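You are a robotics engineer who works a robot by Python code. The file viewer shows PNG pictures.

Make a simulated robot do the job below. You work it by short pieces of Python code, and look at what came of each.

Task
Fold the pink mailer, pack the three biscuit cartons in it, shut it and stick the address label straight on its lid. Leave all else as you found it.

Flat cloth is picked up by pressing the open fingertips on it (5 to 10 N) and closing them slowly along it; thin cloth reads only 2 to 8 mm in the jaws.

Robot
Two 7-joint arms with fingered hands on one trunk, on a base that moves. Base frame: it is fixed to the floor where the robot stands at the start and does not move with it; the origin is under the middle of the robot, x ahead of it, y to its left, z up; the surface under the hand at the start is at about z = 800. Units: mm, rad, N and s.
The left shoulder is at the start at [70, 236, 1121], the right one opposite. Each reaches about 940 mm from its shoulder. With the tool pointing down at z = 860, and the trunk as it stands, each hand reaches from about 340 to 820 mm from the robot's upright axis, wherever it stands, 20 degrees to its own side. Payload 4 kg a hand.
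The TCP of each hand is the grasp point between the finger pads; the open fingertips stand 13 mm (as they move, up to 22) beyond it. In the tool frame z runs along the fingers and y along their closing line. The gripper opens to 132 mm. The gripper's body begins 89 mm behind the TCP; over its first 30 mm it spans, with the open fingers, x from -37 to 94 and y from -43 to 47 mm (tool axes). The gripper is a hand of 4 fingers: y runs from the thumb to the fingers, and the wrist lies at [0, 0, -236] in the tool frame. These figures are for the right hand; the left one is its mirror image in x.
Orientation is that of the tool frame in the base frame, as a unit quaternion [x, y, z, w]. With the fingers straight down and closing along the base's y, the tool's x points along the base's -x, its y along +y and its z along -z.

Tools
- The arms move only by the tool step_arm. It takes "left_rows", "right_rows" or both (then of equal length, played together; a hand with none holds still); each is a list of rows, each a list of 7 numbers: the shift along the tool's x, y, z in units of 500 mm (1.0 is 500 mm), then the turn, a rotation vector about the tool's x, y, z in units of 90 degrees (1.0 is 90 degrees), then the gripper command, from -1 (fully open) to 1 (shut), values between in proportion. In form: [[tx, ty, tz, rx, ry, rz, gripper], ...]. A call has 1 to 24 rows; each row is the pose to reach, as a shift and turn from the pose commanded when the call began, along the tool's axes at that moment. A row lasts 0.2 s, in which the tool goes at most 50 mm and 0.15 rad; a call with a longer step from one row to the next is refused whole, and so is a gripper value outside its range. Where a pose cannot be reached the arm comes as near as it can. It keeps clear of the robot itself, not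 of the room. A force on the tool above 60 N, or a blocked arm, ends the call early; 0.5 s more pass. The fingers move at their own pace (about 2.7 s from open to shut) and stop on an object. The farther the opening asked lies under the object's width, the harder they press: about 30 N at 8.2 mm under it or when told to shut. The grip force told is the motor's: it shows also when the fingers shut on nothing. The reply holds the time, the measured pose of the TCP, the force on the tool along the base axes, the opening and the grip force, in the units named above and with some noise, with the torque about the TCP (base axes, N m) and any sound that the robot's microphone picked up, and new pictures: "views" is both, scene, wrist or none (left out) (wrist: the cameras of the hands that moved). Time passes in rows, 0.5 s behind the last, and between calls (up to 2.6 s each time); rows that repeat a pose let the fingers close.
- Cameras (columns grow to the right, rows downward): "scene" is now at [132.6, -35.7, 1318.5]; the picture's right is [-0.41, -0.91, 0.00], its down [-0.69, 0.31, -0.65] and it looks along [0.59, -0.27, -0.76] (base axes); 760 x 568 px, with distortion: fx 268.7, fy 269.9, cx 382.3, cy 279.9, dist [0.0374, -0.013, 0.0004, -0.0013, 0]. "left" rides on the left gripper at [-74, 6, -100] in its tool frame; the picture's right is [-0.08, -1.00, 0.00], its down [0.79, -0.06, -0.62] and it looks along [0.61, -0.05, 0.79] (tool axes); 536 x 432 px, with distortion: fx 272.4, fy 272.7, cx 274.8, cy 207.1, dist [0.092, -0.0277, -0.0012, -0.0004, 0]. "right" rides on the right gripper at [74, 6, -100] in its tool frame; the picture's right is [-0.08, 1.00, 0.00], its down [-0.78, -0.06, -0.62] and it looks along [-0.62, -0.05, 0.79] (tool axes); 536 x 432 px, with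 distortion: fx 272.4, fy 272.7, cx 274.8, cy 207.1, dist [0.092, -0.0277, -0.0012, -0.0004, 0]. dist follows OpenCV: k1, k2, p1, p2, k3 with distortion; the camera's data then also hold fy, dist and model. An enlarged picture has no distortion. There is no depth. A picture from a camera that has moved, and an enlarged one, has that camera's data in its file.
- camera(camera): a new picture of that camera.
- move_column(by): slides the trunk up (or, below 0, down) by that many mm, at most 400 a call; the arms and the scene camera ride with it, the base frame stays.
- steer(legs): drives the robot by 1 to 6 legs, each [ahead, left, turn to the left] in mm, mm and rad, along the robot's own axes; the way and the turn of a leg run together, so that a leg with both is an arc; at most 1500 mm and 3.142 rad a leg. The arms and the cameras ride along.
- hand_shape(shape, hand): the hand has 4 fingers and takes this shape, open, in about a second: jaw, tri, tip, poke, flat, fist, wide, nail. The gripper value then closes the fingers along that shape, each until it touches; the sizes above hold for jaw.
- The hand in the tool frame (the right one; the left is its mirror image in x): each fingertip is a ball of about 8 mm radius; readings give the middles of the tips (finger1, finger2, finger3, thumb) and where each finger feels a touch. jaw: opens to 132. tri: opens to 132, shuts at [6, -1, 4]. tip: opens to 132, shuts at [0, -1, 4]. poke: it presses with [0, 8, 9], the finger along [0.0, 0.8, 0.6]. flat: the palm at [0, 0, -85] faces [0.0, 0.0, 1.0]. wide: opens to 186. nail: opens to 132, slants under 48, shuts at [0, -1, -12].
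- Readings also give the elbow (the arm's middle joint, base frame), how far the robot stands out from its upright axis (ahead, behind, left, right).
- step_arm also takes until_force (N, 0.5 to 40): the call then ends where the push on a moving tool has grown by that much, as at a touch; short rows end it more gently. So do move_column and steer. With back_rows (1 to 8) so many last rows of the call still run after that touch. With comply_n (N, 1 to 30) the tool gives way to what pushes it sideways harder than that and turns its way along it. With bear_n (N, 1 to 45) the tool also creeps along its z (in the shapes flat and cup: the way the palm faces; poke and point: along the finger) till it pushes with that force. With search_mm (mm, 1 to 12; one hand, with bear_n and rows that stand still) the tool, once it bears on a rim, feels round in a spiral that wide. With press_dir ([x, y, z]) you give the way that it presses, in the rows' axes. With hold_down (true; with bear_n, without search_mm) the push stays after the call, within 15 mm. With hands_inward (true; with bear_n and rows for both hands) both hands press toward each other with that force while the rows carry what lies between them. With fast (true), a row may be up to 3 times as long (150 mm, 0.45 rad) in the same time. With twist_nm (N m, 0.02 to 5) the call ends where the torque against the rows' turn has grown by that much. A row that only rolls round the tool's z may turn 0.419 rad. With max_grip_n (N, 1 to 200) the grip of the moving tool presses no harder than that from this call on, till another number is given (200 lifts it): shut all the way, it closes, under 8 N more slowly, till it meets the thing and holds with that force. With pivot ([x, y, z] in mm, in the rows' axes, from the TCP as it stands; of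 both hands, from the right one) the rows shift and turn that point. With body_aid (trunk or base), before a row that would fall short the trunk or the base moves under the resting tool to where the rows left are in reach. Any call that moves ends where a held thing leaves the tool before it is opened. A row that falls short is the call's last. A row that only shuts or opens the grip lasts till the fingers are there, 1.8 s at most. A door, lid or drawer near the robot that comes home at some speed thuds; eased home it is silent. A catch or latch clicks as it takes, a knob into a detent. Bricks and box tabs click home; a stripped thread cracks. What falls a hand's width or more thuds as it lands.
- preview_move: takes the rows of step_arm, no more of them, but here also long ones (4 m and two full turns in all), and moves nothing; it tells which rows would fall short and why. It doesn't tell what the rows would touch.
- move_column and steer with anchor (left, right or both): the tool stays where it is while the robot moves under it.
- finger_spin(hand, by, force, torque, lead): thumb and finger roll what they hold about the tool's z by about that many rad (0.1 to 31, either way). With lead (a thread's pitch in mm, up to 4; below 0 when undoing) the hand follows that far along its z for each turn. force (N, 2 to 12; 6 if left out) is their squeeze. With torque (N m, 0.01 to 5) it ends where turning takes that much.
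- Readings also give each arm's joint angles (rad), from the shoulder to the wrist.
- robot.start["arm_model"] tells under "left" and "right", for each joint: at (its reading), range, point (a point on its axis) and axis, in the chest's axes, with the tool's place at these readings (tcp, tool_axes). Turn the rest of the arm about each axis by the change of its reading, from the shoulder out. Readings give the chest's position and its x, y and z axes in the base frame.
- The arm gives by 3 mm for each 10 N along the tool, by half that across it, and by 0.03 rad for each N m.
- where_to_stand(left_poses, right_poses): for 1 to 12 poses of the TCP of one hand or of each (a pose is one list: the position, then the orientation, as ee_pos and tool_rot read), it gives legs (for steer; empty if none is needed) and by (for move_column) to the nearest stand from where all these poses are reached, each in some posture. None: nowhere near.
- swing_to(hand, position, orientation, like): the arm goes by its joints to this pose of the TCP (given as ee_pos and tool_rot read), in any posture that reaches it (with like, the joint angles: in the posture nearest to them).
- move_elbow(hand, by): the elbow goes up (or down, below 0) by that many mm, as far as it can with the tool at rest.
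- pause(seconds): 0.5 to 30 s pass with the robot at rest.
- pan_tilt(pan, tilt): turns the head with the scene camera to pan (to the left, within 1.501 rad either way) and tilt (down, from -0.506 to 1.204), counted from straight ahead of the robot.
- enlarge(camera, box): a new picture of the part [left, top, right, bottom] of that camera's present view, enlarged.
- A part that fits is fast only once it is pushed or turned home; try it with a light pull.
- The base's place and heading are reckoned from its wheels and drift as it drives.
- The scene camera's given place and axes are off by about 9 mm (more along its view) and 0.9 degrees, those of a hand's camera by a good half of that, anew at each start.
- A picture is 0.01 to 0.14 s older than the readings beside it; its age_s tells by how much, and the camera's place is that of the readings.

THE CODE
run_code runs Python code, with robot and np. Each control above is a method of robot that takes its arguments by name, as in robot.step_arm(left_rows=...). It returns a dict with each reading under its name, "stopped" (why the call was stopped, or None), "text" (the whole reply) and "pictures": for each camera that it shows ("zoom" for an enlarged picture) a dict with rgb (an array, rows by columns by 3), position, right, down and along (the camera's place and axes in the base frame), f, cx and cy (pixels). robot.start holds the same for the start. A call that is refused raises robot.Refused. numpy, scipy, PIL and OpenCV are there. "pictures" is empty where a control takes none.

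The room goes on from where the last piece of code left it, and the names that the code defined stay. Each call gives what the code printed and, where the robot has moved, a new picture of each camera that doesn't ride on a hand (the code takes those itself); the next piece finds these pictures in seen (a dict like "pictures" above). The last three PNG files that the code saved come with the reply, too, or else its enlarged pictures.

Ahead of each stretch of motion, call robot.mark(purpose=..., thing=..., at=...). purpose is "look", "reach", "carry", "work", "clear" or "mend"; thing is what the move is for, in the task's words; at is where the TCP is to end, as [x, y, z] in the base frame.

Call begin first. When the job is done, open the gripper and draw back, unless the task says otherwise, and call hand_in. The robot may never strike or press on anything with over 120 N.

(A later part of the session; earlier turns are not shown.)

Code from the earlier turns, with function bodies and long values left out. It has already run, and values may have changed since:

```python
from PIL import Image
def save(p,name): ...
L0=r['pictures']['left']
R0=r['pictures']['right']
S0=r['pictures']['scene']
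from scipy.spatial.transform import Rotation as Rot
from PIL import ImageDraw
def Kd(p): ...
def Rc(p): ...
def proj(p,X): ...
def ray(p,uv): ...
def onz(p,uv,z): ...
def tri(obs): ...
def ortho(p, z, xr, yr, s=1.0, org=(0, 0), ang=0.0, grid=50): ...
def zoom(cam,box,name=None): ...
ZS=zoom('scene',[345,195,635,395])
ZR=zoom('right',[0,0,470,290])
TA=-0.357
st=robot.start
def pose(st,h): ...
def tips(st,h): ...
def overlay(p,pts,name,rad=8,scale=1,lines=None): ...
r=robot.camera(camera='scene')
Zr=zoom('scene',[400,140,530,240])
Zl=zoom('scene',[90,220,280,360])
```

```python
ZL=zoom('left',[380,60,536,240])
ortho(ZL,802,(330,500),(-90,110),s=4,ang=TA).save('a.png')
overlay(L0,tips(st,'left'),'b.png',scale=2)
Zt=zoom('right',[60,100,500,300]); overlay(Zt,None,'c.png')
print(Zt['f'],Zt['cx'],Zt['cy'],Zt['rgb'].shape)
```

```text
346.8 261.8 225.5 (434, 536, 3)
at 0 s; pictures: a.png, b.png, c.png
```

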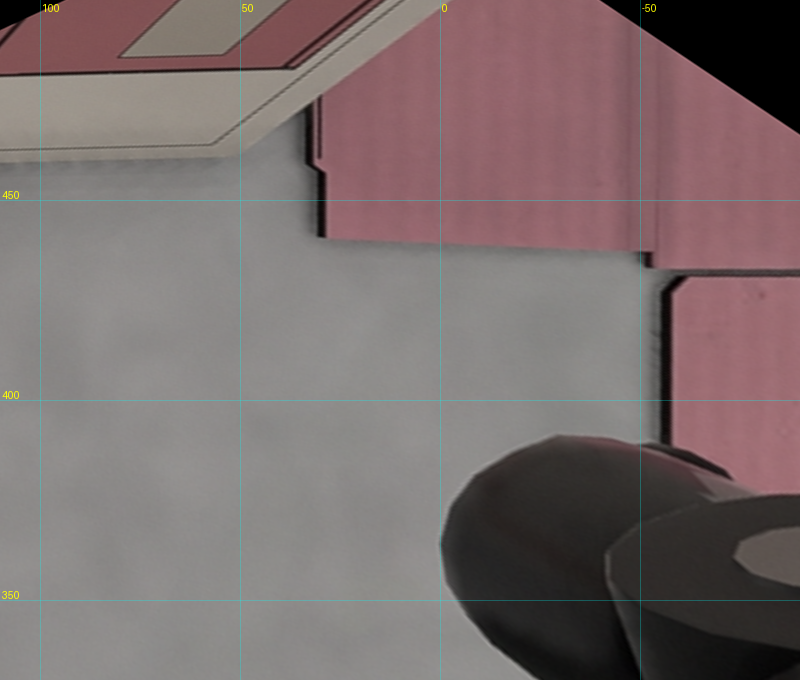

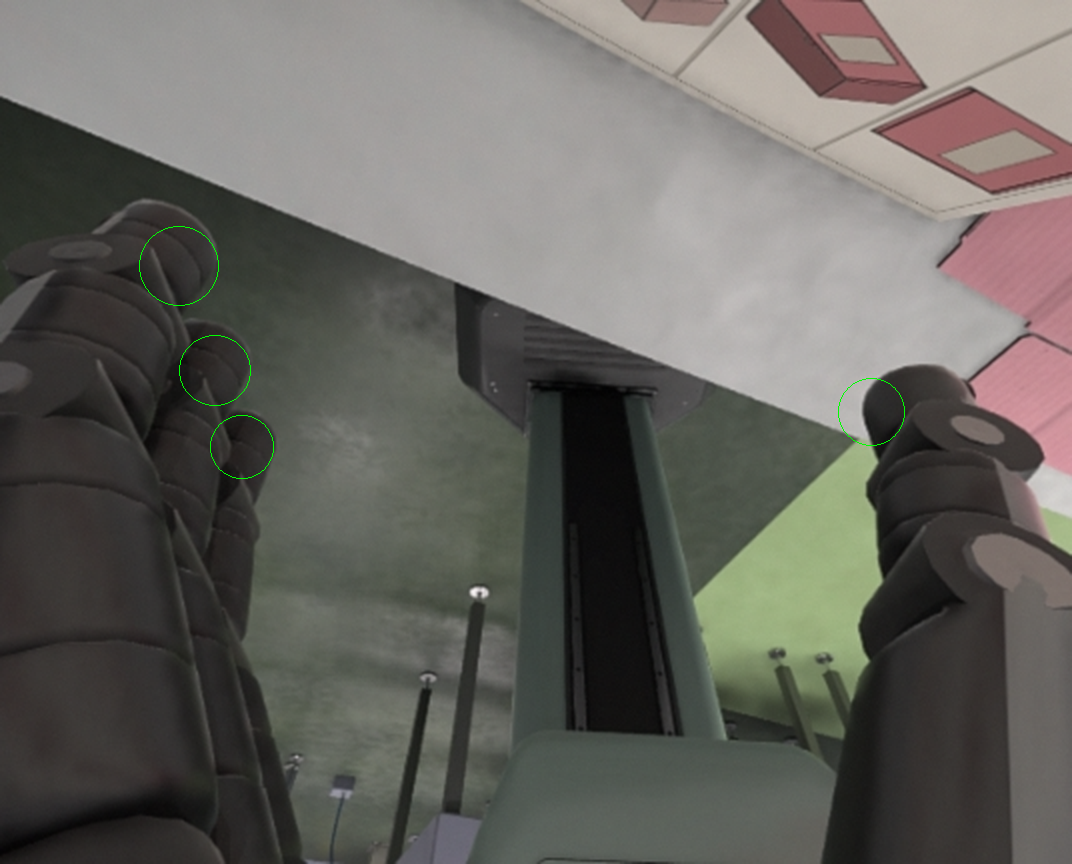

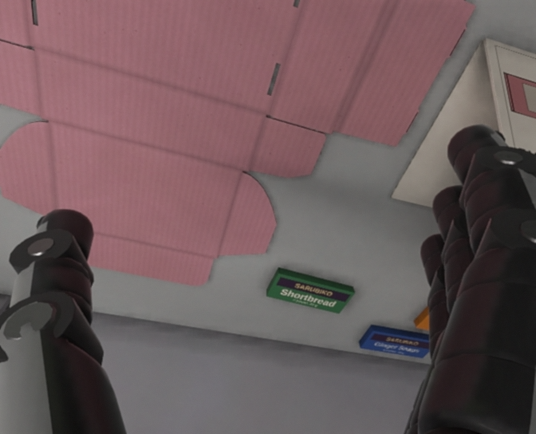

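```python
from scipy.optimize import least_squares
CAL={'scene':np.zeros(6),'left':np.zeros(6),'right':np.zeros(6)}
def corr(p,cam,c=None):
    c=CAL[cam] if c is None else c
    R=Rc(p); q=dict(p)
    q['position']=np.array(p['position'],float)+c[:3]@R
    R2=Rot.from_rotvec(np.radians(c[3:])).as_matrix()@R
    q['right'],q['down'],q['along']=R2
    return q
def T2B(u,v,z,ang=None,org=(0,0)):
    ang=TA if ang is None else ang
    c,s=np.cos(ang),np.sin(ang); return np.array([org[0]+c*u-s*v,org[1]+s*u+c*v,z])
def B2T(X,ang=None,org=(0,0)):
    ang=TA if ang is None else ang
    X=np.array(X,float); c,s=np.cos(ang),np.sin(ang)
    x=X[...,0]-org[0]; y=X[...,1]-org[1]
    return np.stack([c*x+s*y,-s*x+c*y,X[...,2]],-1)
OBS=[]  # (cam, picture, uv, known point or feature name, sigma px)
def slim(p): return {k:v for k,v in p.items() if k!='rgb'}
def o_ortho(cam,p,px,top,left,s,name,sig=1.0):
    X=T2B(top-px[1]/s,left-px[0]/s,802); OBS.append((cam,slim(p),proj(p,X)[0],name,sig))
fs={'slLF':(415,754),'slRF':(879,759),'slLN':(413,919),'wL1':(299,290),'wL2':(298,398),'wR1':(1005,293),'cardF':(39,560),'cardN':(43,936),'inF':(95,689),'inN':(92,979),'slitL':(407,678),'slitR':(888,682),'spN':(249,994),'earN':(256,1003)}
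fr={'slLF':(421,745),'slRF':(891,747),'slLN':(420,914),'wL1':(299,267),'wL2':(299,378),'wR1':(1018,268),'cardF':(38,548),'cardN':(47,936),'inF':(97,682),'inN':(96,975),'slitL':(414,667),'slitR':(899,668),'spN':(256,991)}
fl={'inN':(326,238),'spN':(654,267)}
for k,v in fs.items():
    if k in fr and k!='cardN': o_ortho('scene',ZS,v,900,80,2,k)
for k,v in fr.items():
    if k!='cardN': o_ortho('right',ZR,v,930,90,2,k,0.7)
for k,v in fl.items(): o_ortho('left',ZL,v,500,110,4,k,1.2)
tr=tips(st,'right'); tl=tips(st,'left')
for X,uv in zip(tr,[(207,447),(161,400),(118,357),(603,279)]): OBS.append(('scene',slim(Zr),np.array(uv,float),X,5))
for X,uv in zip(tl,[(168,318),(157,372),(145,432),(630,238)]): OBS.append(('scene',slim(Zl),np.array(uv,float),X,5))
for X,uv in zip(tr,[(892,292),(858,386),(836,460),(238,426)]): OBS.append(('right',slim(R0),np.array(uv,float)/2,X,4))
for X,uv in zip(tl,[(168,248),(211,360),(243,443),(905,407)]): OBS.append(('left',slim(L0),np.array(uv,float)/2,X,4))
def bundle(zprior=(802,8),verbose=True,free3d=()):
    names=sorted({o[3] for o in OBS if isinstance(o[3],str)})
    x0=[np.concatenate([CAL['scene'],CAL['left'],CAL['right']]),[zprior[0]]]
    for n in names:
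        o=[o for o in OBS if isinstance(o[3],str) and o[3]==n][0]
        x0.append(onz(corr(o[1],o[0]),o[2],zprior[0])[0] if not n.startswith('*') else tri([(corr(o[1],o[0]),o[2]) for o in OBS if isinstance(o[3],str) and o[3]==n])[0])
    x0=np.concatenate(x0)
    def f(x):
        C={'scene':x[:6],'left':x[6:12],'right':x[12:18]}; z=x[18]
        res=[C['scene']/np.array([9,9,12,1,1,1]),C['left']/np.array([5,5,7,.55,.55,.55]),C['right']/np.array([5,5,7,.55,.55,.55]),[(z-zprior[0])/zprior[1]]]
        P={n:x[19+3*i:22+3*i] for i,n in enumerate(names)}
        for n in names:
            if not n.startswith('*'): res.append([(P[n][2]-z)/0.7])
        for cam,p,uv,X,sg in OBS:
            X=P[X] if isinstance(X,str) else X
            res.append((proj(corr(p,cam,C[cam]),X)[0]-uv)/sg)
        return np.concatenate(res)
    s=least_squares(f,x0,loss='soft_l1',f_scale=2)
    x=s.x; CAL['scene'],CAL['left'],CAL['right']=x[:6].copy(),x[6:12].copy(),x[12:18].copy()
    sd=np.sqrt(np.diag(np.linalg.inv(s.jac.T@s.jac)))
    P={n:x[19+3*i:22+3*i] for i,n in enumerate(names)}
    if verbose:
        with np.printoptions(precision=2):
            print(CAL,'z',x[18],'sd',sd[:19],'cost',s.cost); print(s.fun[-2*len(OBS):].reshape(-1,2).T)
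    return P,x[18]
P,zb=bundle()
for k in P: print(k,B2T(P[k]))
```

```text
{'scene': array([ -1.3 , -13.77,   9.15,  -0.49,   0.65,   0.23]), 'left': array([-1.31,  1.2 ,  7.25, -0.14,  0.78,  0.33]), 'right': array([-0.17, -7.24, -3.08, -0.08, -0.25, -0.1 ])} z 802.5660713309404 sd [2.54 2.21 1.15 0.28 0.28 0.14 1.52 1.35 1.37 0.44 0.3  0.34 1.29 1.29 1.32 0.32 0.29 0.2  2.13] cost 8.890600130863135
[[ 0.04 -0.04  0.03 -0.08 -0.07 -0.11  0.09  0.26  0.24  0.5  -0.41  0.31  0.01 -0.02 -0.04 -0.03  0.   -0.11  0.1   0.13 -0.01  0.4  -0.25  0.23 -0.24  0.
  -0.62  0.08  0.17 -0.31  0.12 -0.35 -0.36 -0.22 -0.45 -0.13 -0.18 -0.14  0.47 -0.04 -0.37  0.43]
 [ 0.06 -0.01  0.28 -0.2  -0.33  0.19 -0.05  0.44 -0.52 -0.03 -0.03  0.17  0.05 -0.01  0.16 -0.19 -0.28  0.1   0.01  0.43 -0.5   0.17 -0.1   0.39 -0.39  0.23
   0.3   0.08  0.67 -0.63  0.72  0.16 -1.05 -0.71 -0.14 -0.4  -0.99  0.22  0.09  0.17 -0.03  0.32]]
cardF [646.3  69.2 802.5]
inF [580.1  40.  802.6]
inN [433.8  40.  802.7]
slLF [ 548.5 -121.4  802.6]
slLN [ 464.7 -121.   802.6]
slRF [ 547.6 -354.3  802.6]
slitL [ 587.3 -117.6  802.5]
slitR [ 586.6 -358.4  802.6]
spN [426.4 -39.2 802.5]
wL1 [785.2 -60.8 802.6]
wL2 [730.1 -60.8 802.5]
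wR1 [ 784.3 -416.5  802.6]
at 0 s; pictures: none, as the robot has not moved
```

```python
TA=-0.361
ortho(corr(ZS,'scene'),802.5,(310,900),(-560,80),s=2,ang=TA).save('a.png')
ortho(corr(S0,'scene'),800,(0,1100),(-800,600),s=1,ang=TA).save('b.png')
ZC=zoom('right',[240,180,480,340]); save(ZC,'c.png')
```

```text
at 0 s; pictures: a.png, b.png, c.png
```

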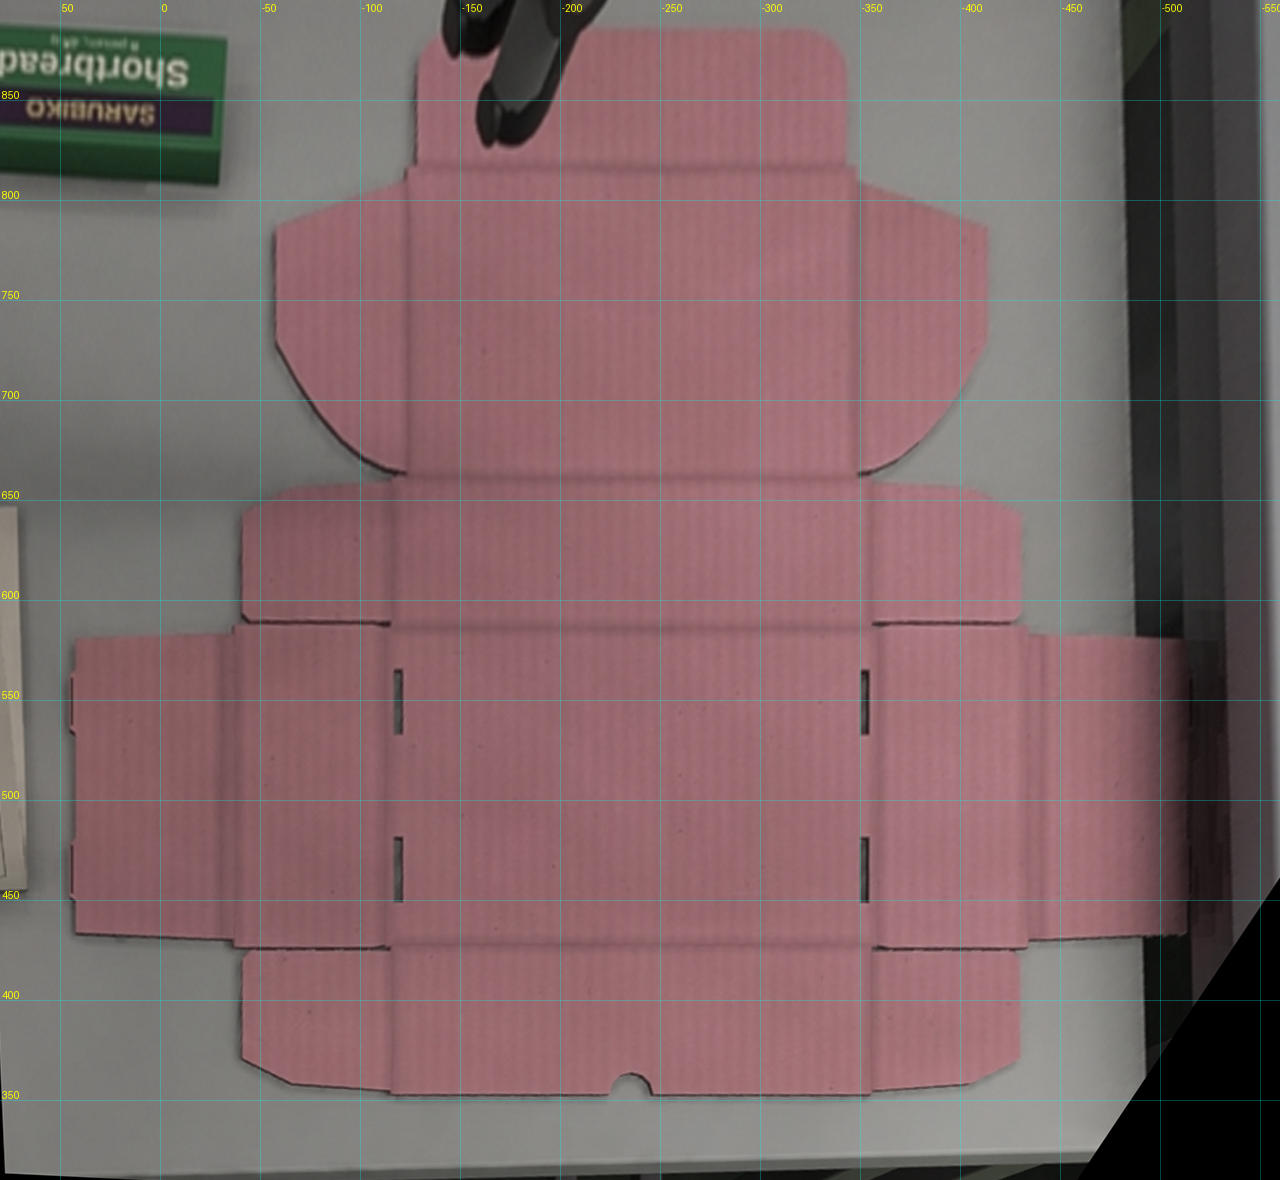

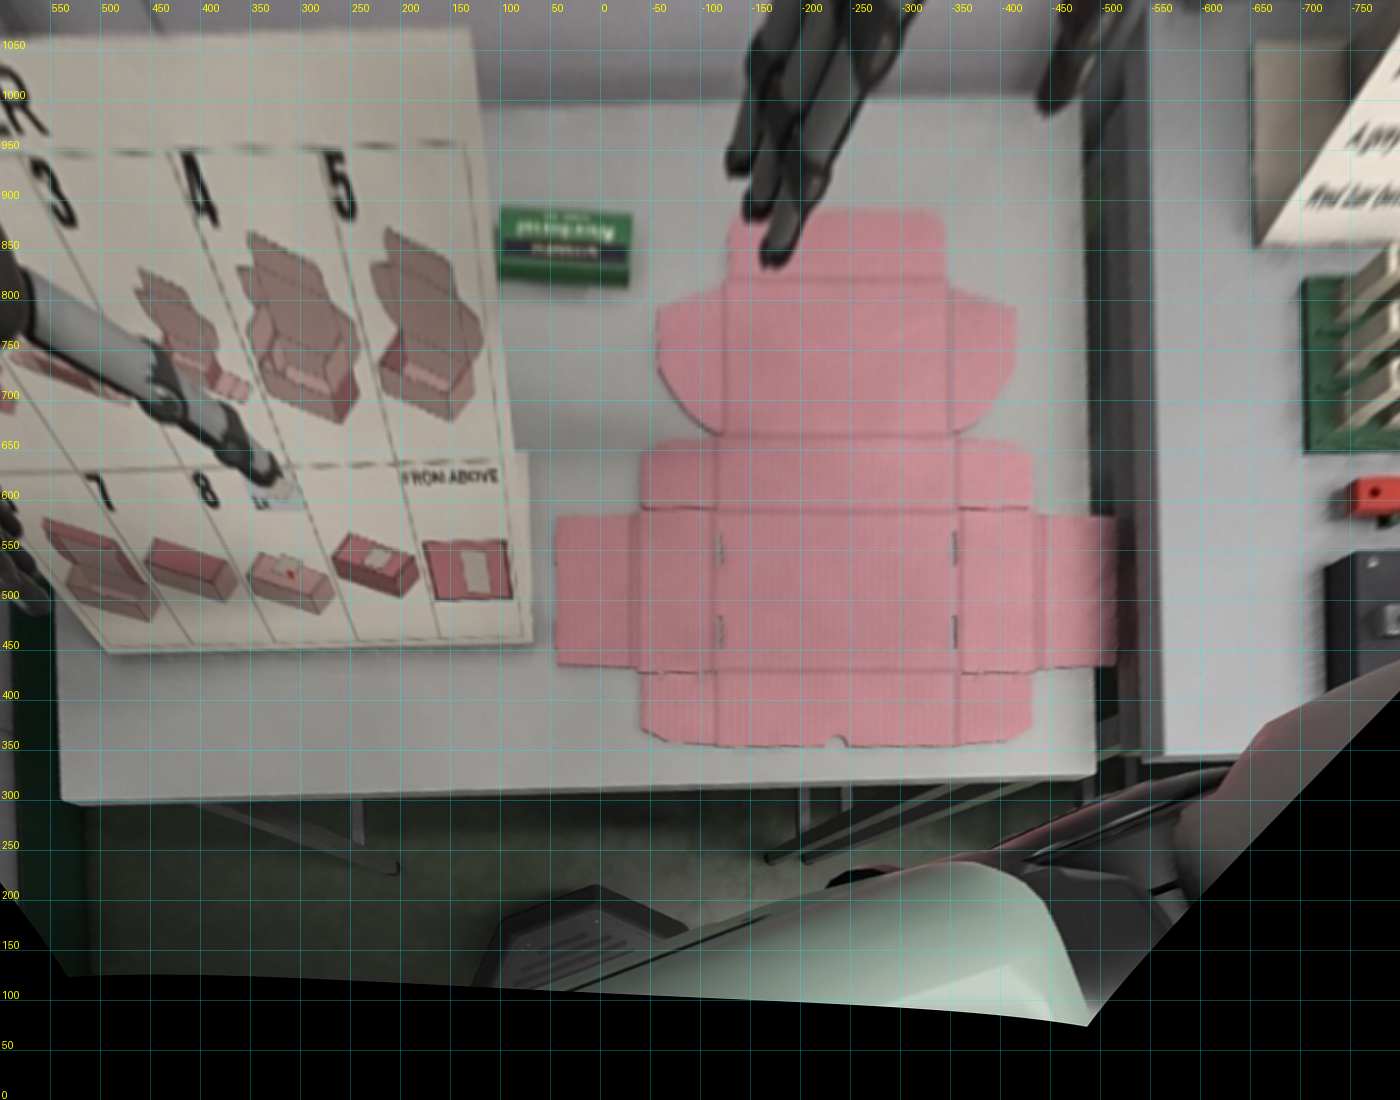

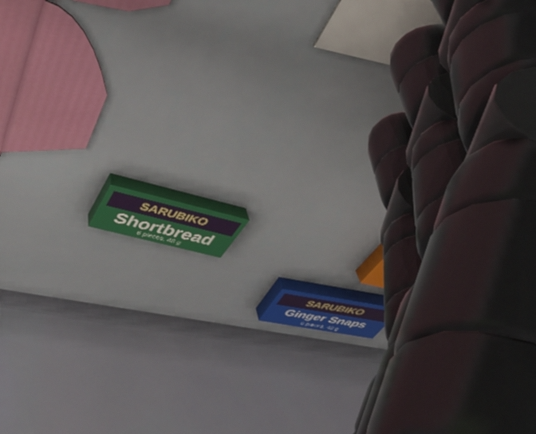

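```python
AM=robot.start['arm_model']
def fk(h,q,full=False):
    m=AM[h]; R=np.eye(3); t=np.zeros(3); pts=[]
    for i in range(7):
        p=np.array(m['point'][i]); a=np.array(m['axis'][i]); a=a/np.linalg.norm(a)
        pts.append(R@p+t)
        Ri=Rot.from_rotvec(a*(q[i]-m['at'][i])).as_matrix()
        t=t+R@(p-Ri@p); R=R@Ri
    P=R@np.array(m['tcp'])+t; Rt=R@np.array(m['tool_axes']).T
    return (P,Rt,np.array(pts)) if full else (P,Rt)
def ik(h,P,R,q0,wq=0.02):
    rg=np.array(AM[h]['range']); mid=rg.mean(1); hw=(rg[:,1]-rg[:,0])/2
    def f(q):
        p,r=fk(h,q)
        return np.r_[(p-P)/5,Rot.from_matrix(r@R.T).as_rotvec()*40,0.3*((q-mid)/hw)**3,wq*(q-q0)]
    s=least_squares(f,np.clip(q0,rg[:,0]+1e-3,rg[:,1]-1e-3),bounds=(rg[:,0],rg[:,1]),max_nfev=60)
    p,r,pts=fk(h,s.x,True)
    return s.x,np.linalg.norm(p-P),np.min(np.minimum(s.x-rg[:,0],rg[:,1]-s.x)),pts[3]
def Rtool(yaw,tilt=0,tdir=0):
    # yaw: heading (deg) of the tool's +y (thumb->fingers) in the work frame; then the fingers' direction leans by tilt toward heading tdir
    a=np.radians(yaw); y=np.array([np.cos(a),np.sin(a),0]); z=np.array([0,0,-1.]); R=np.c_[np.cross(y,z),y,z]
    d=np.array([np.cos(np.radians(tdir)),np.sin(np.radians(tdir)),0])
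    return Rot.from_rotvec(np.cross(z,d)*np.radians(tilt)).as_matrix()@R
for back in (0,60):
  for up in (0,120):
    print('back',back,'up',up)
    for h,P,R in [('right',(375,-60,815),Rtool(0,12,0)),('right',(375,-60,815),Rtool(180,12,0)),('right',(450,-60,870),Rtool(0,12,0)),('left',(540,80,815),Rtool(0,15,-90)),('left',(540,80,815),Rtool(-90,15,-90)),('right',(760,-160,815),Rtool(90,12,90)),('right',(660,-160,815),Rtool(180,12,180)),('right',(507,-120,830),Rtool(90)),('left',(507,120,830),Rtool(-90)),('left',(450,200,815),Rtool(0,12,0))]:
        q0=np.array(st[h+'_joint angles'])
        q,e,mg,el=ik(h,np.array(P)+[back-3.6,0,-1120.4-up],R,q0)
        with np.printoptions(precision=2): print(h,P,q,round(e,1),round(mg,2),el.round())
# card top
Sc=corr(S0,'scene'); v=ray(Sc,(340,186.5))[0]; c=B2T(Sc['position']); d=B2T(v); print(c+d*(72-c[1])/d[1])
```

```text
back 0 up 0
right (375, -60, 815) [-1.15  2.56  1.05  2.33 -0.93 -0.05  3.  ] 31.9 0.0 [ 351. -404.  111.]
right (375, -60, 815) [-1.15  2.57  1.14  2.44 -1.05 -0.12  0.21] 26.9 0.0 [ 352. -400.  114.]
right (450, -60, 870) [-1.15  2.57  1.26  2.15 -1.16  0.11  3.  ] 24.5 0.0 [ 351. -399.  118.]
left (540, 80, 815) [ 2.22  0.21 -2.57  1.84 -0.4   0.4  -3.  ] 13.1 0.0 [355. 292. 189.]
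left (540, 80, 815) [ 1.82  0.53 -1.94  1.73 -1.05  0.27  1.24] 0.0 0.42 [374. 387.  67.]
right (760, -160, 815) [-1.15  2.57  0.77  1.43 -0.54  0.4   1.07] 70.7 0.0 [ 353. -406.  104.]
right (660, -160, 815) [-1.15  2.57  0.9   1.54 -0.9   0.43 -0.53] 54.4 0.0 [ 353. -403.  108.]
right (507, -120, 830) [-1.15  2.57  1.09  1.95 -1.11  0.22  1.35] 14.8 0.0 [ 352. -401.  113.]
left (507, 120, 830) [ 2.02  0.42 -2.12  1.85 -1.12  0.3   1.39] 0.0 0.35 [370. 352. 128.]
left (450, 200, 815) [ 2.35  0.38 -2.57  2.33 -0.74 -0.07 -3.  ] 9.2 0.0 [318. 349. 214.]
back 0 up 120
right (375, -60, 815) [-1.15  2.57  0.65  2.37 -0.53 -0.33  3.  ] 63.0 0.0 [ 352. -408.  101.]
right (375, -60, 815) [-1.15  2.57  0.66  2.37 -0.55 -0.33 -0.11] 63.9 0.0 [ 352. -408.  102.]
right (450, -60, 870) [-1.15  2.57  0.84  2.23 -0.72 -0.18  3.  ] 41.5 0.0 [ 353. -404.  106.]
left (540, 80, 815) [ 1.94  0.15 -2.57  1.72 -0.43  0.2  -3.  ] 18.2 0.0 [398. 271. 103.]
left (540, 80, 815) [ 1.5   0.51 -1.86  1.59 -1.02  0.06  1.07] 0.0 0.44 [383. 381. -31.]
right (760, -160, 815) [-1.15  2.57  0.55  1.56 -0.28  0.25  1.14] 128.0 0.0 [ 352. -410.   99.]
right (660, -160, 815) [-1.15  2.57  0.62  1.66 -0.53  0.3  -0.43] 95.9 0.0 [ 352. -409.  101.]
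right (507, -120, 830) [-1.15  2.57  0.71  2.   -0.65  0.05  1.31] 46.0 0.0 [ 352. -407.  103.]
left (507, 120, 830) [ 1.69  0.41 -2.07  1.72 -1.11  0.05  1.29] 0.0 0.36 [395. 350.  27.]
left (450, 200, 815) [ 1.97  0.32 -2.57  2.17 -0.76 -0.34 -3.  ] 11.8 0.0 [385. 329. 108.]
back 60 up 0
right (375, -60, 815) [-1.15  2.57  1.07  2.21 -0.96 -0.03  3.  ] 26.9 0.0 [ 352. -401.  112.]
right (375, -60, 815) [-1.15  2.57  1.11  2.29 -1.01 -0.09  0.07] 26.7 0.0 [ 352. -401.  113.]
right (450, -60, 870) [-1.15  2.57  1.23  2.06 -1.12  0.06  3.  ] 23.8 0.0 [ 351. -399.  117.]
left (540, 80, 815) [ 2.15  0.17 -2.57  1.63 -0.41  0.49 -3.  ] 18.5 0.0 [369. 279. 168.]
left (540, 80, 815) [ 1.8   0.42 -1.97  1.46 -1.05  0.37  1.1 ] 0.0 0.41 [389. 352.  64.]
right (760, -160, 815) [-1.15  2.57  0.74  1.38 -0.44  0.37  1.07] 102.7 0.0 [ 352. -406.  104.]
right (660, -160, 815) [-1.15  2.57  0.87  1.47 -0.79  0.42 -0.55] 75.2 0.0 [ 353. -404.  107.]
right (507, -120, 830) [-1.15  2.57  1.04  1.81 -1.03  0.24  1.23] 25.5 0.0 [ 352. -401.  112.]
left (507, 120, 830) [ 1.98  0.33 -2.14  1.59 -1.13  0.38  1.23] 0.0 0.34 [383. 325. 118.]
left (450, 200, 815) [ 2.31  0.31 -2.57  2.15 -0.74 -0.   -3.  ] 16.0 0.0 [333. 325. 208.]
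back 60 up 120
right (375, -60, 815) [-1.15  2.57  0.68  2.25 -0.54 -0.26  2.97] 66.1 0.0 [ 352. -407.  102.]
right (375, -60, 815) [-1.15  2.57  0.68  2.25 -0.54 -0.26 -0.17] 66.1 0.0 [ 352. -407.  102.]
right (450, -60, 870) [-1.15  2.57  0.85  2.11 -0.7  -0.13  2.96] 50.1 0.0 [ 353. -404.  106.]
left (540, 80, 815) [ 1.89  0.12 -2.57  1.52 -0.42  0.31 -3.  ] 22.7 0.0 [404. 262.  86.]
left (540, 80, 815) [ 1.5   0.4  -1.87  1.3  -1.03  0.18  0.94] 0.0 0.44 [397. 343. -31.]
right (760, -160, 815) [-1.15  2.57  0.56  1.51 -0.25  0.24  1.13] 162.5 0.0 [ 352. -410.   99.]
right (660, -160, 815) [-1.15  2.57  0.62  1.59 -0.48  0.29 -0.46] 121.7 0.0 [ 352. -409.  101.]
right (507, -120, 830) [-1.15  2.57  0.7   1.88 -0.6   0.1   1.24] 60.3 0.0 [ 352. -407.  103.]
left (507, 120, 830) [ 1.67  0.33 -2.07  1.46 -1.12  0.14  1.14] 0.0 0.35 [404. 324.  20.]
left (450, 200, 815) [ 1.96  0.26 -2.57  2.01 -0.76 -0.23 -3.  ] 17.9 0.0 [391. 308. 108.]
[ 617.1   72.  1056.4]
at 0 s; pictures: none, as the robot has not moved
```

```python
rng=np.random.default_rng(0)
def iks(h,P,R,n=12):
    rg=np.array(AM[h]['range']); out=[]
    for i in range(n):
        q0=rg[:,0]+(rg[:,1]-rg[:,0])*(0.1+0.8*rng.random(7))
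        q,e,mg,el=ik(h,P,R,q0,wq=0.0)
        if e<2 and not any(np.abs(q-o[0]).max()<0.25 for o in out): out.append((q,e,mg,el))
    return sorted(out,key=lambda o:-o[2])
for h,P,R in [('right',(375,-60,815),Rtool(0,12,0)),('right',(375,-60,815),Rtool(180,12,0)),('right',(507,-120,830),Rtool(90))]:
    print(h,P)
    for q,e,mg,el in iks(h,np.array(P)+[40-3.6,0,-1120.4],R):
        with np.printoptions(precision=2): print('  ',q,round(e,1),round(mg,2),el.round())
```

```text
right (375, -60, 815)
   [ 2.08  0.25 -2.1   2.25 -1.04 -0.04 -2.8 ] 0.0 0.2 [ 374. -295.  154.]
right (375, -60, 815)
   [ 2.04  0.27 -2.06  2.25 -1.09 -0.05  0.33] 0.0 0.27 [ 378. -302.  143.]
right (507, -120, 830)
   [ 1.99  0.37 -2.14  1.68 -1.12  0.35  1.28] 0.0 0.34 [ 378. -334.  123.]
at 0 s; pictures: none, as the robot has not moved
```

```python
tgt=T2B(-30,-235.5,0)[:2]-np.array(st['robot x, y, heading'][:2]); th=TA-0.001
c,s=np.cos(-th/2),np.sin(-th/2); leg=np.array([[c,-s],[s,c]])@tgt/(np.sin(th/2)/(th/2))
print(tgt,leg)
robot.mark(purpose='reach',thing='pink mailer',at=list(T2B(400,-300,1000)))
r=robot.steer(legs=[[float(leg[0]),float(leg[1]),float(th)]]); print(r['text'])
r=robot.pan_tilt(pan=0.0,tilt=0.88); st=r; print(r['text'])
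```

```text
[-112.  -209.5] [ -72.9 -227.5]
clock: 2.2
left_ee_pos: [367.0, -278.5, 1024.9]
left_tool_rot: [0.181, 0.983, 0.001, -0.001]
left_contact_force: [0.1, -0.1, -0.2]
left_moment: [-0.01, -0.03, 0.02]
left_finger_gap: 131.9
left_finger_force: 0.1
left_shape: jaw
left_fingertips: [[-23.3, 73.6, 5.7], [0.4, 73.7, 4.8], [22.9, 73.8, 4.7], [0.1, -75.7, 4.1]]
left_joint angles: [2.304, 0.457, -1.845, 1.855, -1.461, 0.642, -1.801]
left_elbow: [311.9, 14.1, 1332.1]
right_ee_pos: [191.5, -672.5, 1080.5]
right_tool_rot: [0.181, 0.983, 0.001, -0.001]
right_contact_force: [-0.3, 0.1, 0.9]
right_moment: [0.02, -0.04, -0.02]
right_finger_gap: 131.7
right_finger_force: 0.1
right_shape: jaw
right_fingertips: [[22.9, 73.7, 5.3], [0.0, 73.5, 4.9], [-22.6, 74.2, 5.7], [-0.7, -75.1, 3.4]]
right_joint angles: [-0.187, 2.557, 0.443, 1.932, -1.187, 0.909, 0.885]
right_elbow: [-116.4, -655.0, 1409.3]
trunk travel left (down, up): [-600.0, 340.0]
robot x, y, heading: [-111.1, -214.2, -0.368]
stands out: [572.0, 288.0, 430.0, 500.0]
chest position: [-111.1, -215.5, 1119.5]
chest axes: [[0.9344, -0.3562, -0.0026], [0.3562, 0.9344, 0.0016], [0.0019, -0.0024, 1.0]]
head pan, tilt: [-0.419, 0.859]
clock: 3.5
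left_ee_pos: [368.3, -278.6, 1025.4]
left_tool_rot: [0.181, 0.984, 0.001, -0.001]
left_contact_force: [-0.3, 0.3, 0.2]
left_moment: [0.01, 0.02, 0.01]
left_finger_gap: 131.9
left_finger_force: 0.1
left_shape: jaw
left_fingertips: [[-23.3, 73.6, 5.7], [0.4, 73.7, 4.8], [22.9, 73.8, 4.7], [0.1, -75.7, 4.1]]
left_joint angles: [2.304, 0.457, -1.845, 1.854, -1.461, 0.642, -1.801]
left_elbow: [311.9, 14.1, 1332.1]
right_ee_pos: [193.2, -672.3, 1082.3]
right_tool_rot: [0.181, 0.983, 0.001, -0.001]
right_contact_force: [0.3, 1.1, -0.1]
right_moment: [0.0, 0.02, -0.03]
right_finger_gap: 131.7
right_finger_force: 0.1
right_shape: jaw
right_fingertips: [[22.9, 73.7, 5.3], [0.0, 73.5, 4.9], [-22.6, 74.2, 5.7], [-0.7, -75.1, 3.4]]
right_joint angles: [-0.188, 2.557, 0.443, 1.932, -1.187, 0.909, 0.885]
right_elbow: [-117.5, -653.8, 1408.5]
trunk travel left (down, up): [-600.0, 340.0]
robot x, y, heading: [-111.0, -214.2, -0.366]
stands out: [573.0, 288.0, 431.0, 498.0]
chest position: [-110.1, -215.7, 1119.0]
chest axes: [[0.9346, -0.3558, -0.003], [0.3558, 0.9346, 0.0006], [0.0026, -0.0016, 1.0]]
head pan, tilt: [0.002, 0.878]
at 4 s; pictures: scene
```

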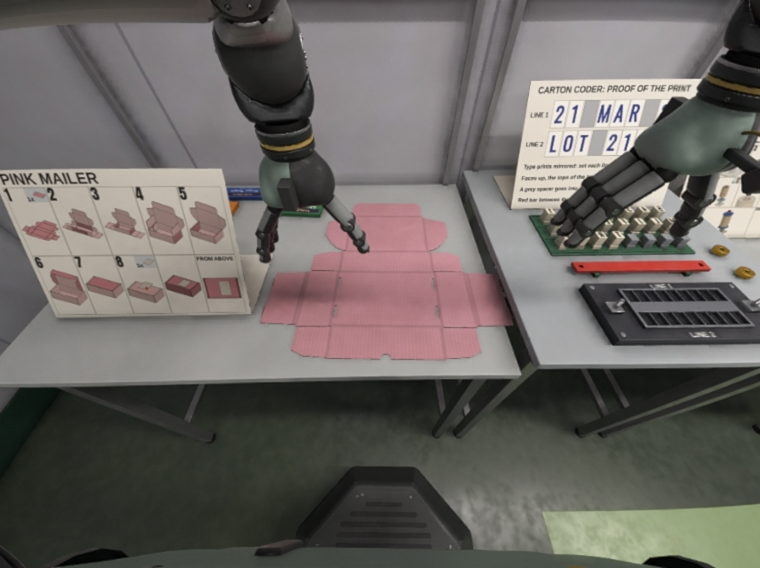

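```python
Zc1=zoom('scene',[0,165,135,262],'a.png')
Zc2=zoom('scene',[115,165,260,322],'b.png')
ZS1=zoom('scene',[245,180,535,385])
ortho(corr(ZS1,'scene'),802.5,(310,900),(-560,80),s=2,ang=TA).save('c.png')
```

```text
at 4 s; pictures: a.png, b.png, c.png
```

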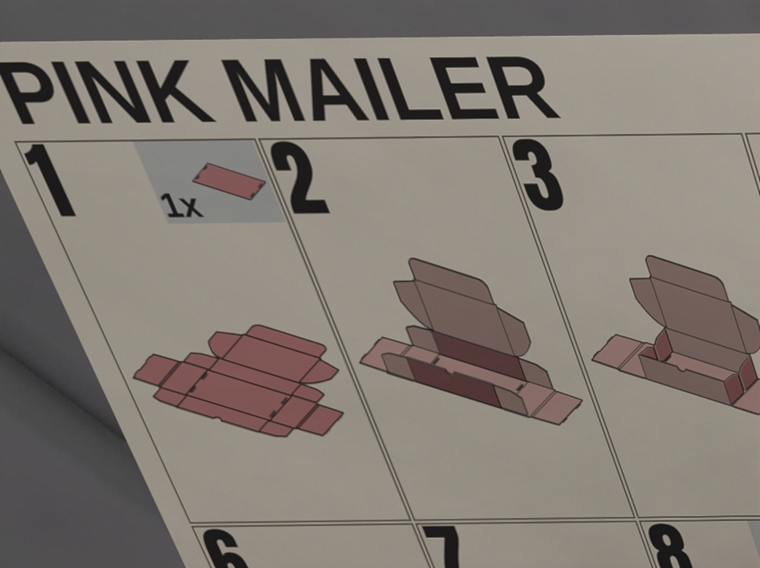

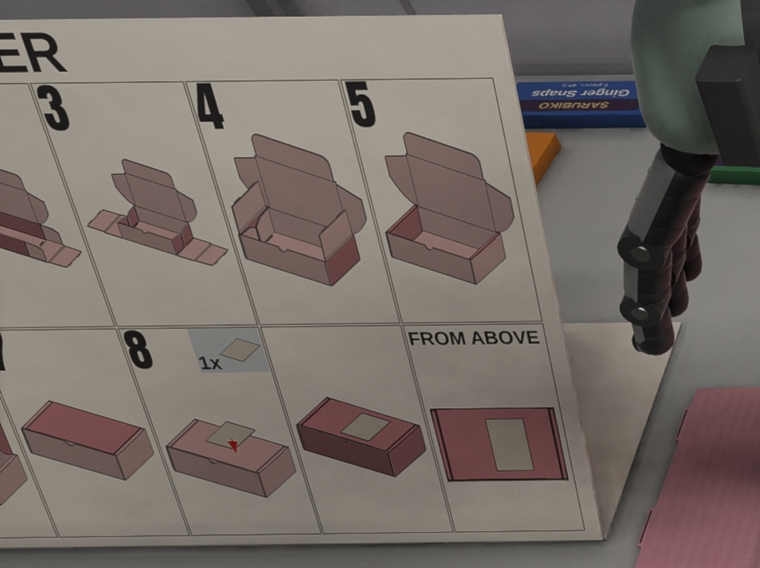

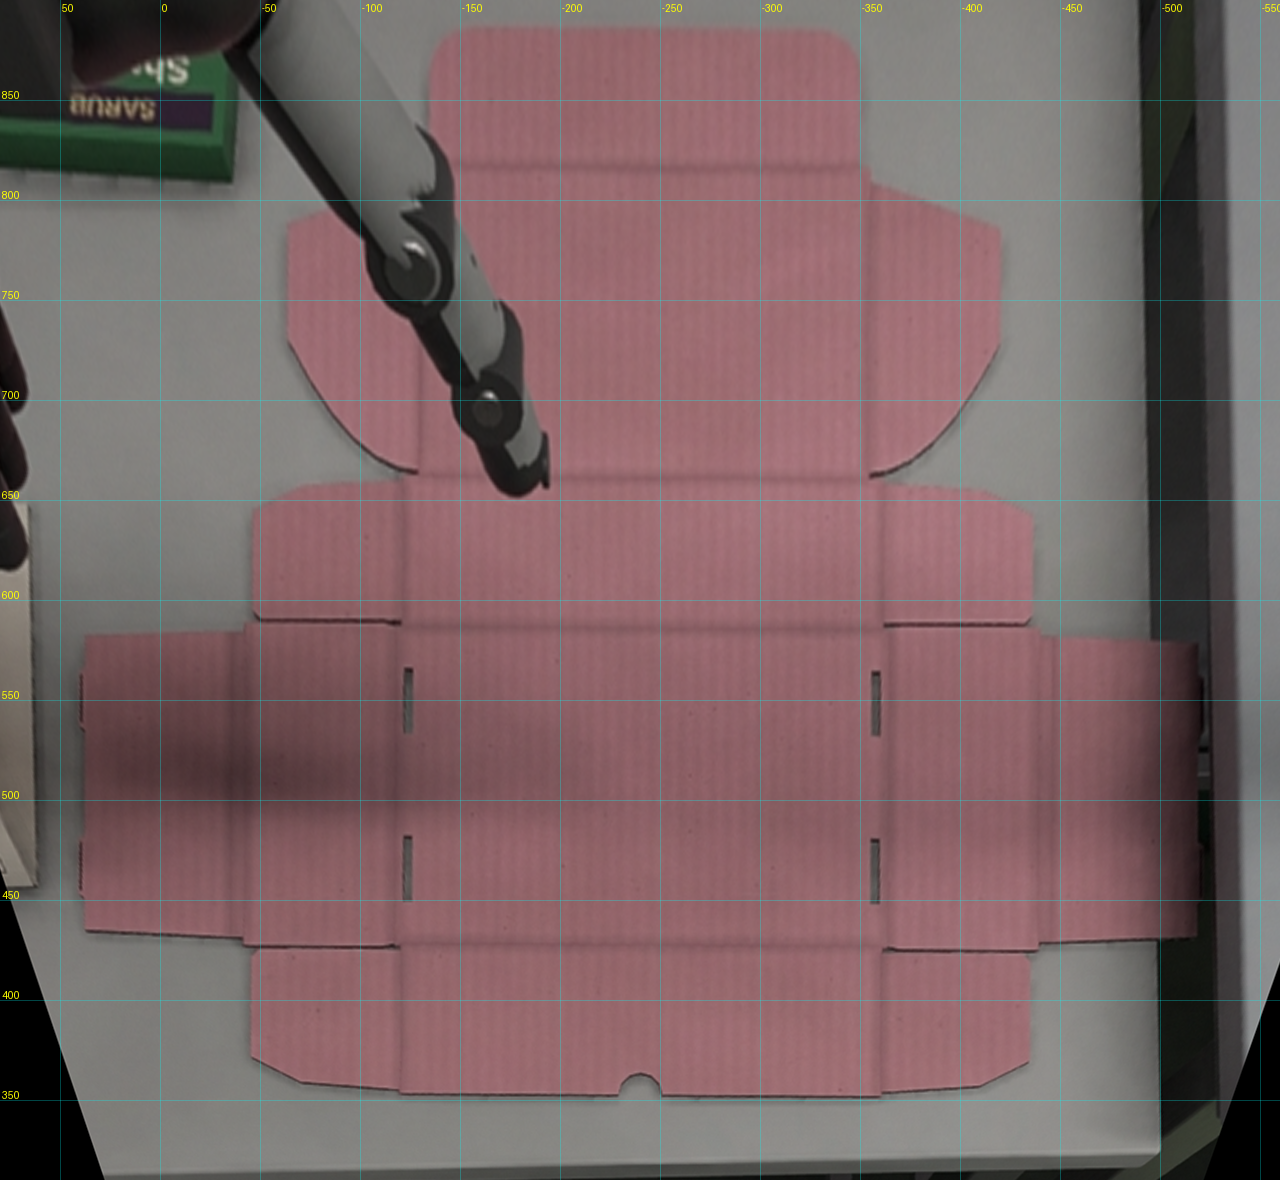

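```python
WA=TA-0.004; WO=T2B(507,-240.5,0)[:2]
def W(a,b=None,z=None):
    if b is None: a,b,z=a
    return T2B(a,b,z,WA,WO)
def toW(X): return B2T(X,WA,WO)
def RW(): return Rot.from_rotvec([0,0,WA]).as_matrix()
def wpose(h,s=None):
    p,R=pose(s or st,h); return toW(p),RW().T@R
def wtips(h,s=None): return toW(tips(s or st,h))
def wort(p,z,ar,br,s=2,grid=50): return ortho(p,z,ar,br,s=s,org=WO,ang=WA,grid=grid)
CMD={h:wpose(h) for h in ('left','right')}; GR={'left':-1.0,'right':-1.0}
def gap2g(w): return float(np.clip(1-w/66.0,-1,1))
def slerp(R0,R1,t): return Rot.from_rotvec(Rot.from_matrix(R1@R0.T).as_rotvec()*t).as_matrix()@R0
def ang(R0,R1): return np.linalg.norm(Rot.from_matrix(R1@R0.T).as_rotvec())
def line(h,wps,v=35,w=0.12,start=None,ease=True):
    # wps: (P,R,g) in the work frame, None keeps the one before; gives rows of at most v mm and w rad
    P,R=CMD[h] if start is None else start[:2]; g=GR[h] if start is None else start[2]
    K=[(np.array(P,float),R,g)]
    for wp in wps:
        wp=tuple(wp)+(None,)*(3-len(wp))
        K.append((K[-1][0] if wp[0] is None else np.array(wp[0],float),K[-1][1] if wp[1] is None else wp[1],K[-1][2] if wp[2] is None else wp[2]))
    d=np.array([max(np.linalg.norm(K[i+1][0]-K[i][0])/v,ang(K[i][1],K[i+1][1])/w,1e-3) for i in range(len(K)-1)])
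    S=np.r_[0,np.cumsum(d)]; n=max(1,int(np.ceil(S[-1]*(1.2 if ease else 1)-1e-6))); out=[]
    for k in range(1,n+1):
        t=k/n
        if ease: t=t-0.2*np.sin(2*np.pi*t)/(2*np.pi)
        s=t*S[-1]; i=min(np.searchsorted(S,s,side='left')-1,len(d)-1); i=max(i,0); f=min(1,(s-S[i])/d[i])
        out.append((K[i][0]+(K[i+1][0]-K[i][0])*f,slerp(K[i][1],K[i+1][1],f),K[i][2]+(K[i+1][2]-K[i][2])*f))
    return out
def torows(h,seq):
    P0,R0=CMD[h]
    return [[float(x) for x in np.r_[R0.T@(np.array(P)-P0)/500,Rot.from_matrix(R0.T@R).as_rotvec()/(np.pi/2),np.clip(g,-1,1)]] for P,R,g in seq]
def stretch(seq,n):
    if len(seq)==n: return seq
    return seq+[seq[-1]]*(n-len(seq))
def wF(h,s=None): return RW().T@np.array((s or st)[h+'_contact_force'],float)
def show(hs=('left','right')):
    for h in hs:
        P,R=wpose(h)
        print(h,'P',P,'err',P-CMD[h][0],'rerr %.1f'%np.degrees(ang(R,CMD[h][1])),'F',wF(h),'gap',st[h+'_finger_gap'],'gf',st[h+'_finger_force'],'q',st[h+'_joint angles'])
        print('    tips',wtips(h).round(1).tolist())
KNOWN=('clock','left_ee','left_tool','left_contact','left_moment','left_finger_','left_shape','left_fingertips','left_joint','left_elbow','right_ee','right_tool','right_contact','right_moment','right_finger_','right_shape','right_fingertips','right_joint','right_elbow','trunk travel','robot x','stands out','chest ','head pan')
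def extra(r):
    t=[l for l in r['text'].split('\n') if not l.startswith(KNOWN)]
    if t: print('  >>',' | '.join(t))
def resync(h):
    P,R=wpose(h); F=wF(h); Ft=R.T@F
    CMD[h]=(P-R@(Ft*np.array([.15,.15,.3]))*(np.linalg.norm(F)>1.5),R)
LOG=[]
def play(left=None,right=None,quiet=False,**kw):
    global st
    n=max(len(left or []),len(right or [])); seqs={h:stretch(s,n) for h,s in (('left',left),('right',right)) if s}
    nch=int(np.ceil(n/24)); m=int(np.ceil(n/nch))
    for i in range(0,n,m):
        args={h+'_rows':torows(h,s[i:i+m]) for h,s in seqs.items()}
        r=robot.step_arm(**args,**kw); st=r; LOG.append({k:v for k,v in r.items() if k!='pictures'})
        for h,s in seqs.items():
            e=s[i:i+m][-1]; CMD[h]=(np.array(e[0],float),e[1]); GR[h]=e[2]
            if r['stopped'] or 'bear_n' in kw or 'comply_n' in kw: resync(h)
        extra(r)
        if r['stopped']: print('STOPPED',r['stopped']); break
    if not quiet: show(seqs.keys())
    return r
def prev(left=None,right=None):
    a={}
    for h,s in (('left',left),('right',right)):
        if s:
            idx=np.unique(np.linspace(0,len(s)-1,min(24,len(s))).round().astype(int)); a[h+'_rows']=torows(h,[s[i] for i in idx])
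    if len(a)==2:
        n=max(len(v) for v in a.values()); a={k:stretch(v,n) for k,v in a.items()}
    print(robot.preview_move(**a)['text'])
def mark(purpose,thing,P): robot.mark(purpose=purpose,thing=thing,at=[float(x) for x in W(P)])
def shape(h,s):
    global st
    st=robot.hand_shape(shape=s,hand=h); GR[h]=-1.0; extra(st)
def wik(h,P,R,q0=None):
    C=np.array(st['chest axes']); c=np.array(st['chest position'])
    q0=np.array(st[h+'_joint angles']) if q0 is None else np.array(q0)
    q,e,mg,el=ik(h,C@(W(P)-c),C@RW()@R,q0); return q,e,mg,toW(c+C.T@el)
def swing(h,P,R,like=None):
    global st
    kw={} if like is None else {'like':[float(x) for x in like]}
    st=robot.swing_to(hand=h,position=[float(x) for x in W(P)],orientation=[float(x) for x in Rot.from_matrix(RW()@R).as_quat()],**kw)
    CMD[h]=(np.array(P,float),R); extra(st); show([h])
def cam(c,box=None):
    p=zoom(c,box) if box is not None else robot.camera(camera=c)['pictures'][c]
    return corr(p,c)
def zat(c,P,half,name=None):
    p=cam(c); uv=proj(p,W(P))[0]; H,Wd=p['rgb'].shape[:2]; hh=half*H/Wd
    x0=np.clip(uv[0]-half,0,Wd-2*half); y0=np.clip(uv[1]-hh,0,H-2*hh)
    q=cam(c,[x0,y0,x0+2*half,y0+2*hh])
    if name: save(q,name)
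    return q
show()
Lp=line('left',[((25,70,850),Rtool(180),gap2g(50))])
prev(left=Lp)
qR=wik('right',(-150,-70,880),Rtool(180,10,0),[2,.3,-2.1,2.2,-1.1,0,.3]); print(qR)
wort(corr(ZS1,'scene'),802.5,(-200,400),(-320,320)).save('a.png')
```

```text
left P [ -64.5  109.7 1025.4] err [0. 0. 0.] rerr 0.0 F [-0.4  0.2  0.2] gap 131.9 gf 0.1 q [2.304, 0.457, -1.845, 1.854, -1.461, 0.642, -1.801]
    tips [[-41.3, 183.3, 1019.8], [-65.0, 183.4, 1020.7], [-87.5, 183.5, 1020.9], [-64.5, 34.0, 1021.2]]
right P [ -87.5 -320.6 1082.3] err [0. 0. 0.] rerr 0.0 F [-0.1  1.1 -0.1] gap 131.7 gf 0.1 q [-0.188, 2.557, 0.443, 1.932, -1.187, 0.909, 0.885]
    tips [[-110.5, -246.9, 1077.2], [-87.6, -247.1, 1077.5], [-65.0, -246.4, 1076.7], [-86.8, -395.7, 1078.8]]
every row is in reach
left fingertips at the last pose, as now bent (base frame): [[376.0, -298.0, 846.0], [367.0, -320.0, 846.0], [359.0, -341.0, 846.0], [507.0, -373.0, 847.0]]
(array([ 2.2,  0.3, -2. ,  2.4, -1.1,  0.2,  0.4]), np.float64(0.009286386171483823), np.float64(0.16259829121433), array([-192. , -324.5, 1315.6]))
at 4 s; pictures: scene, a.png
```

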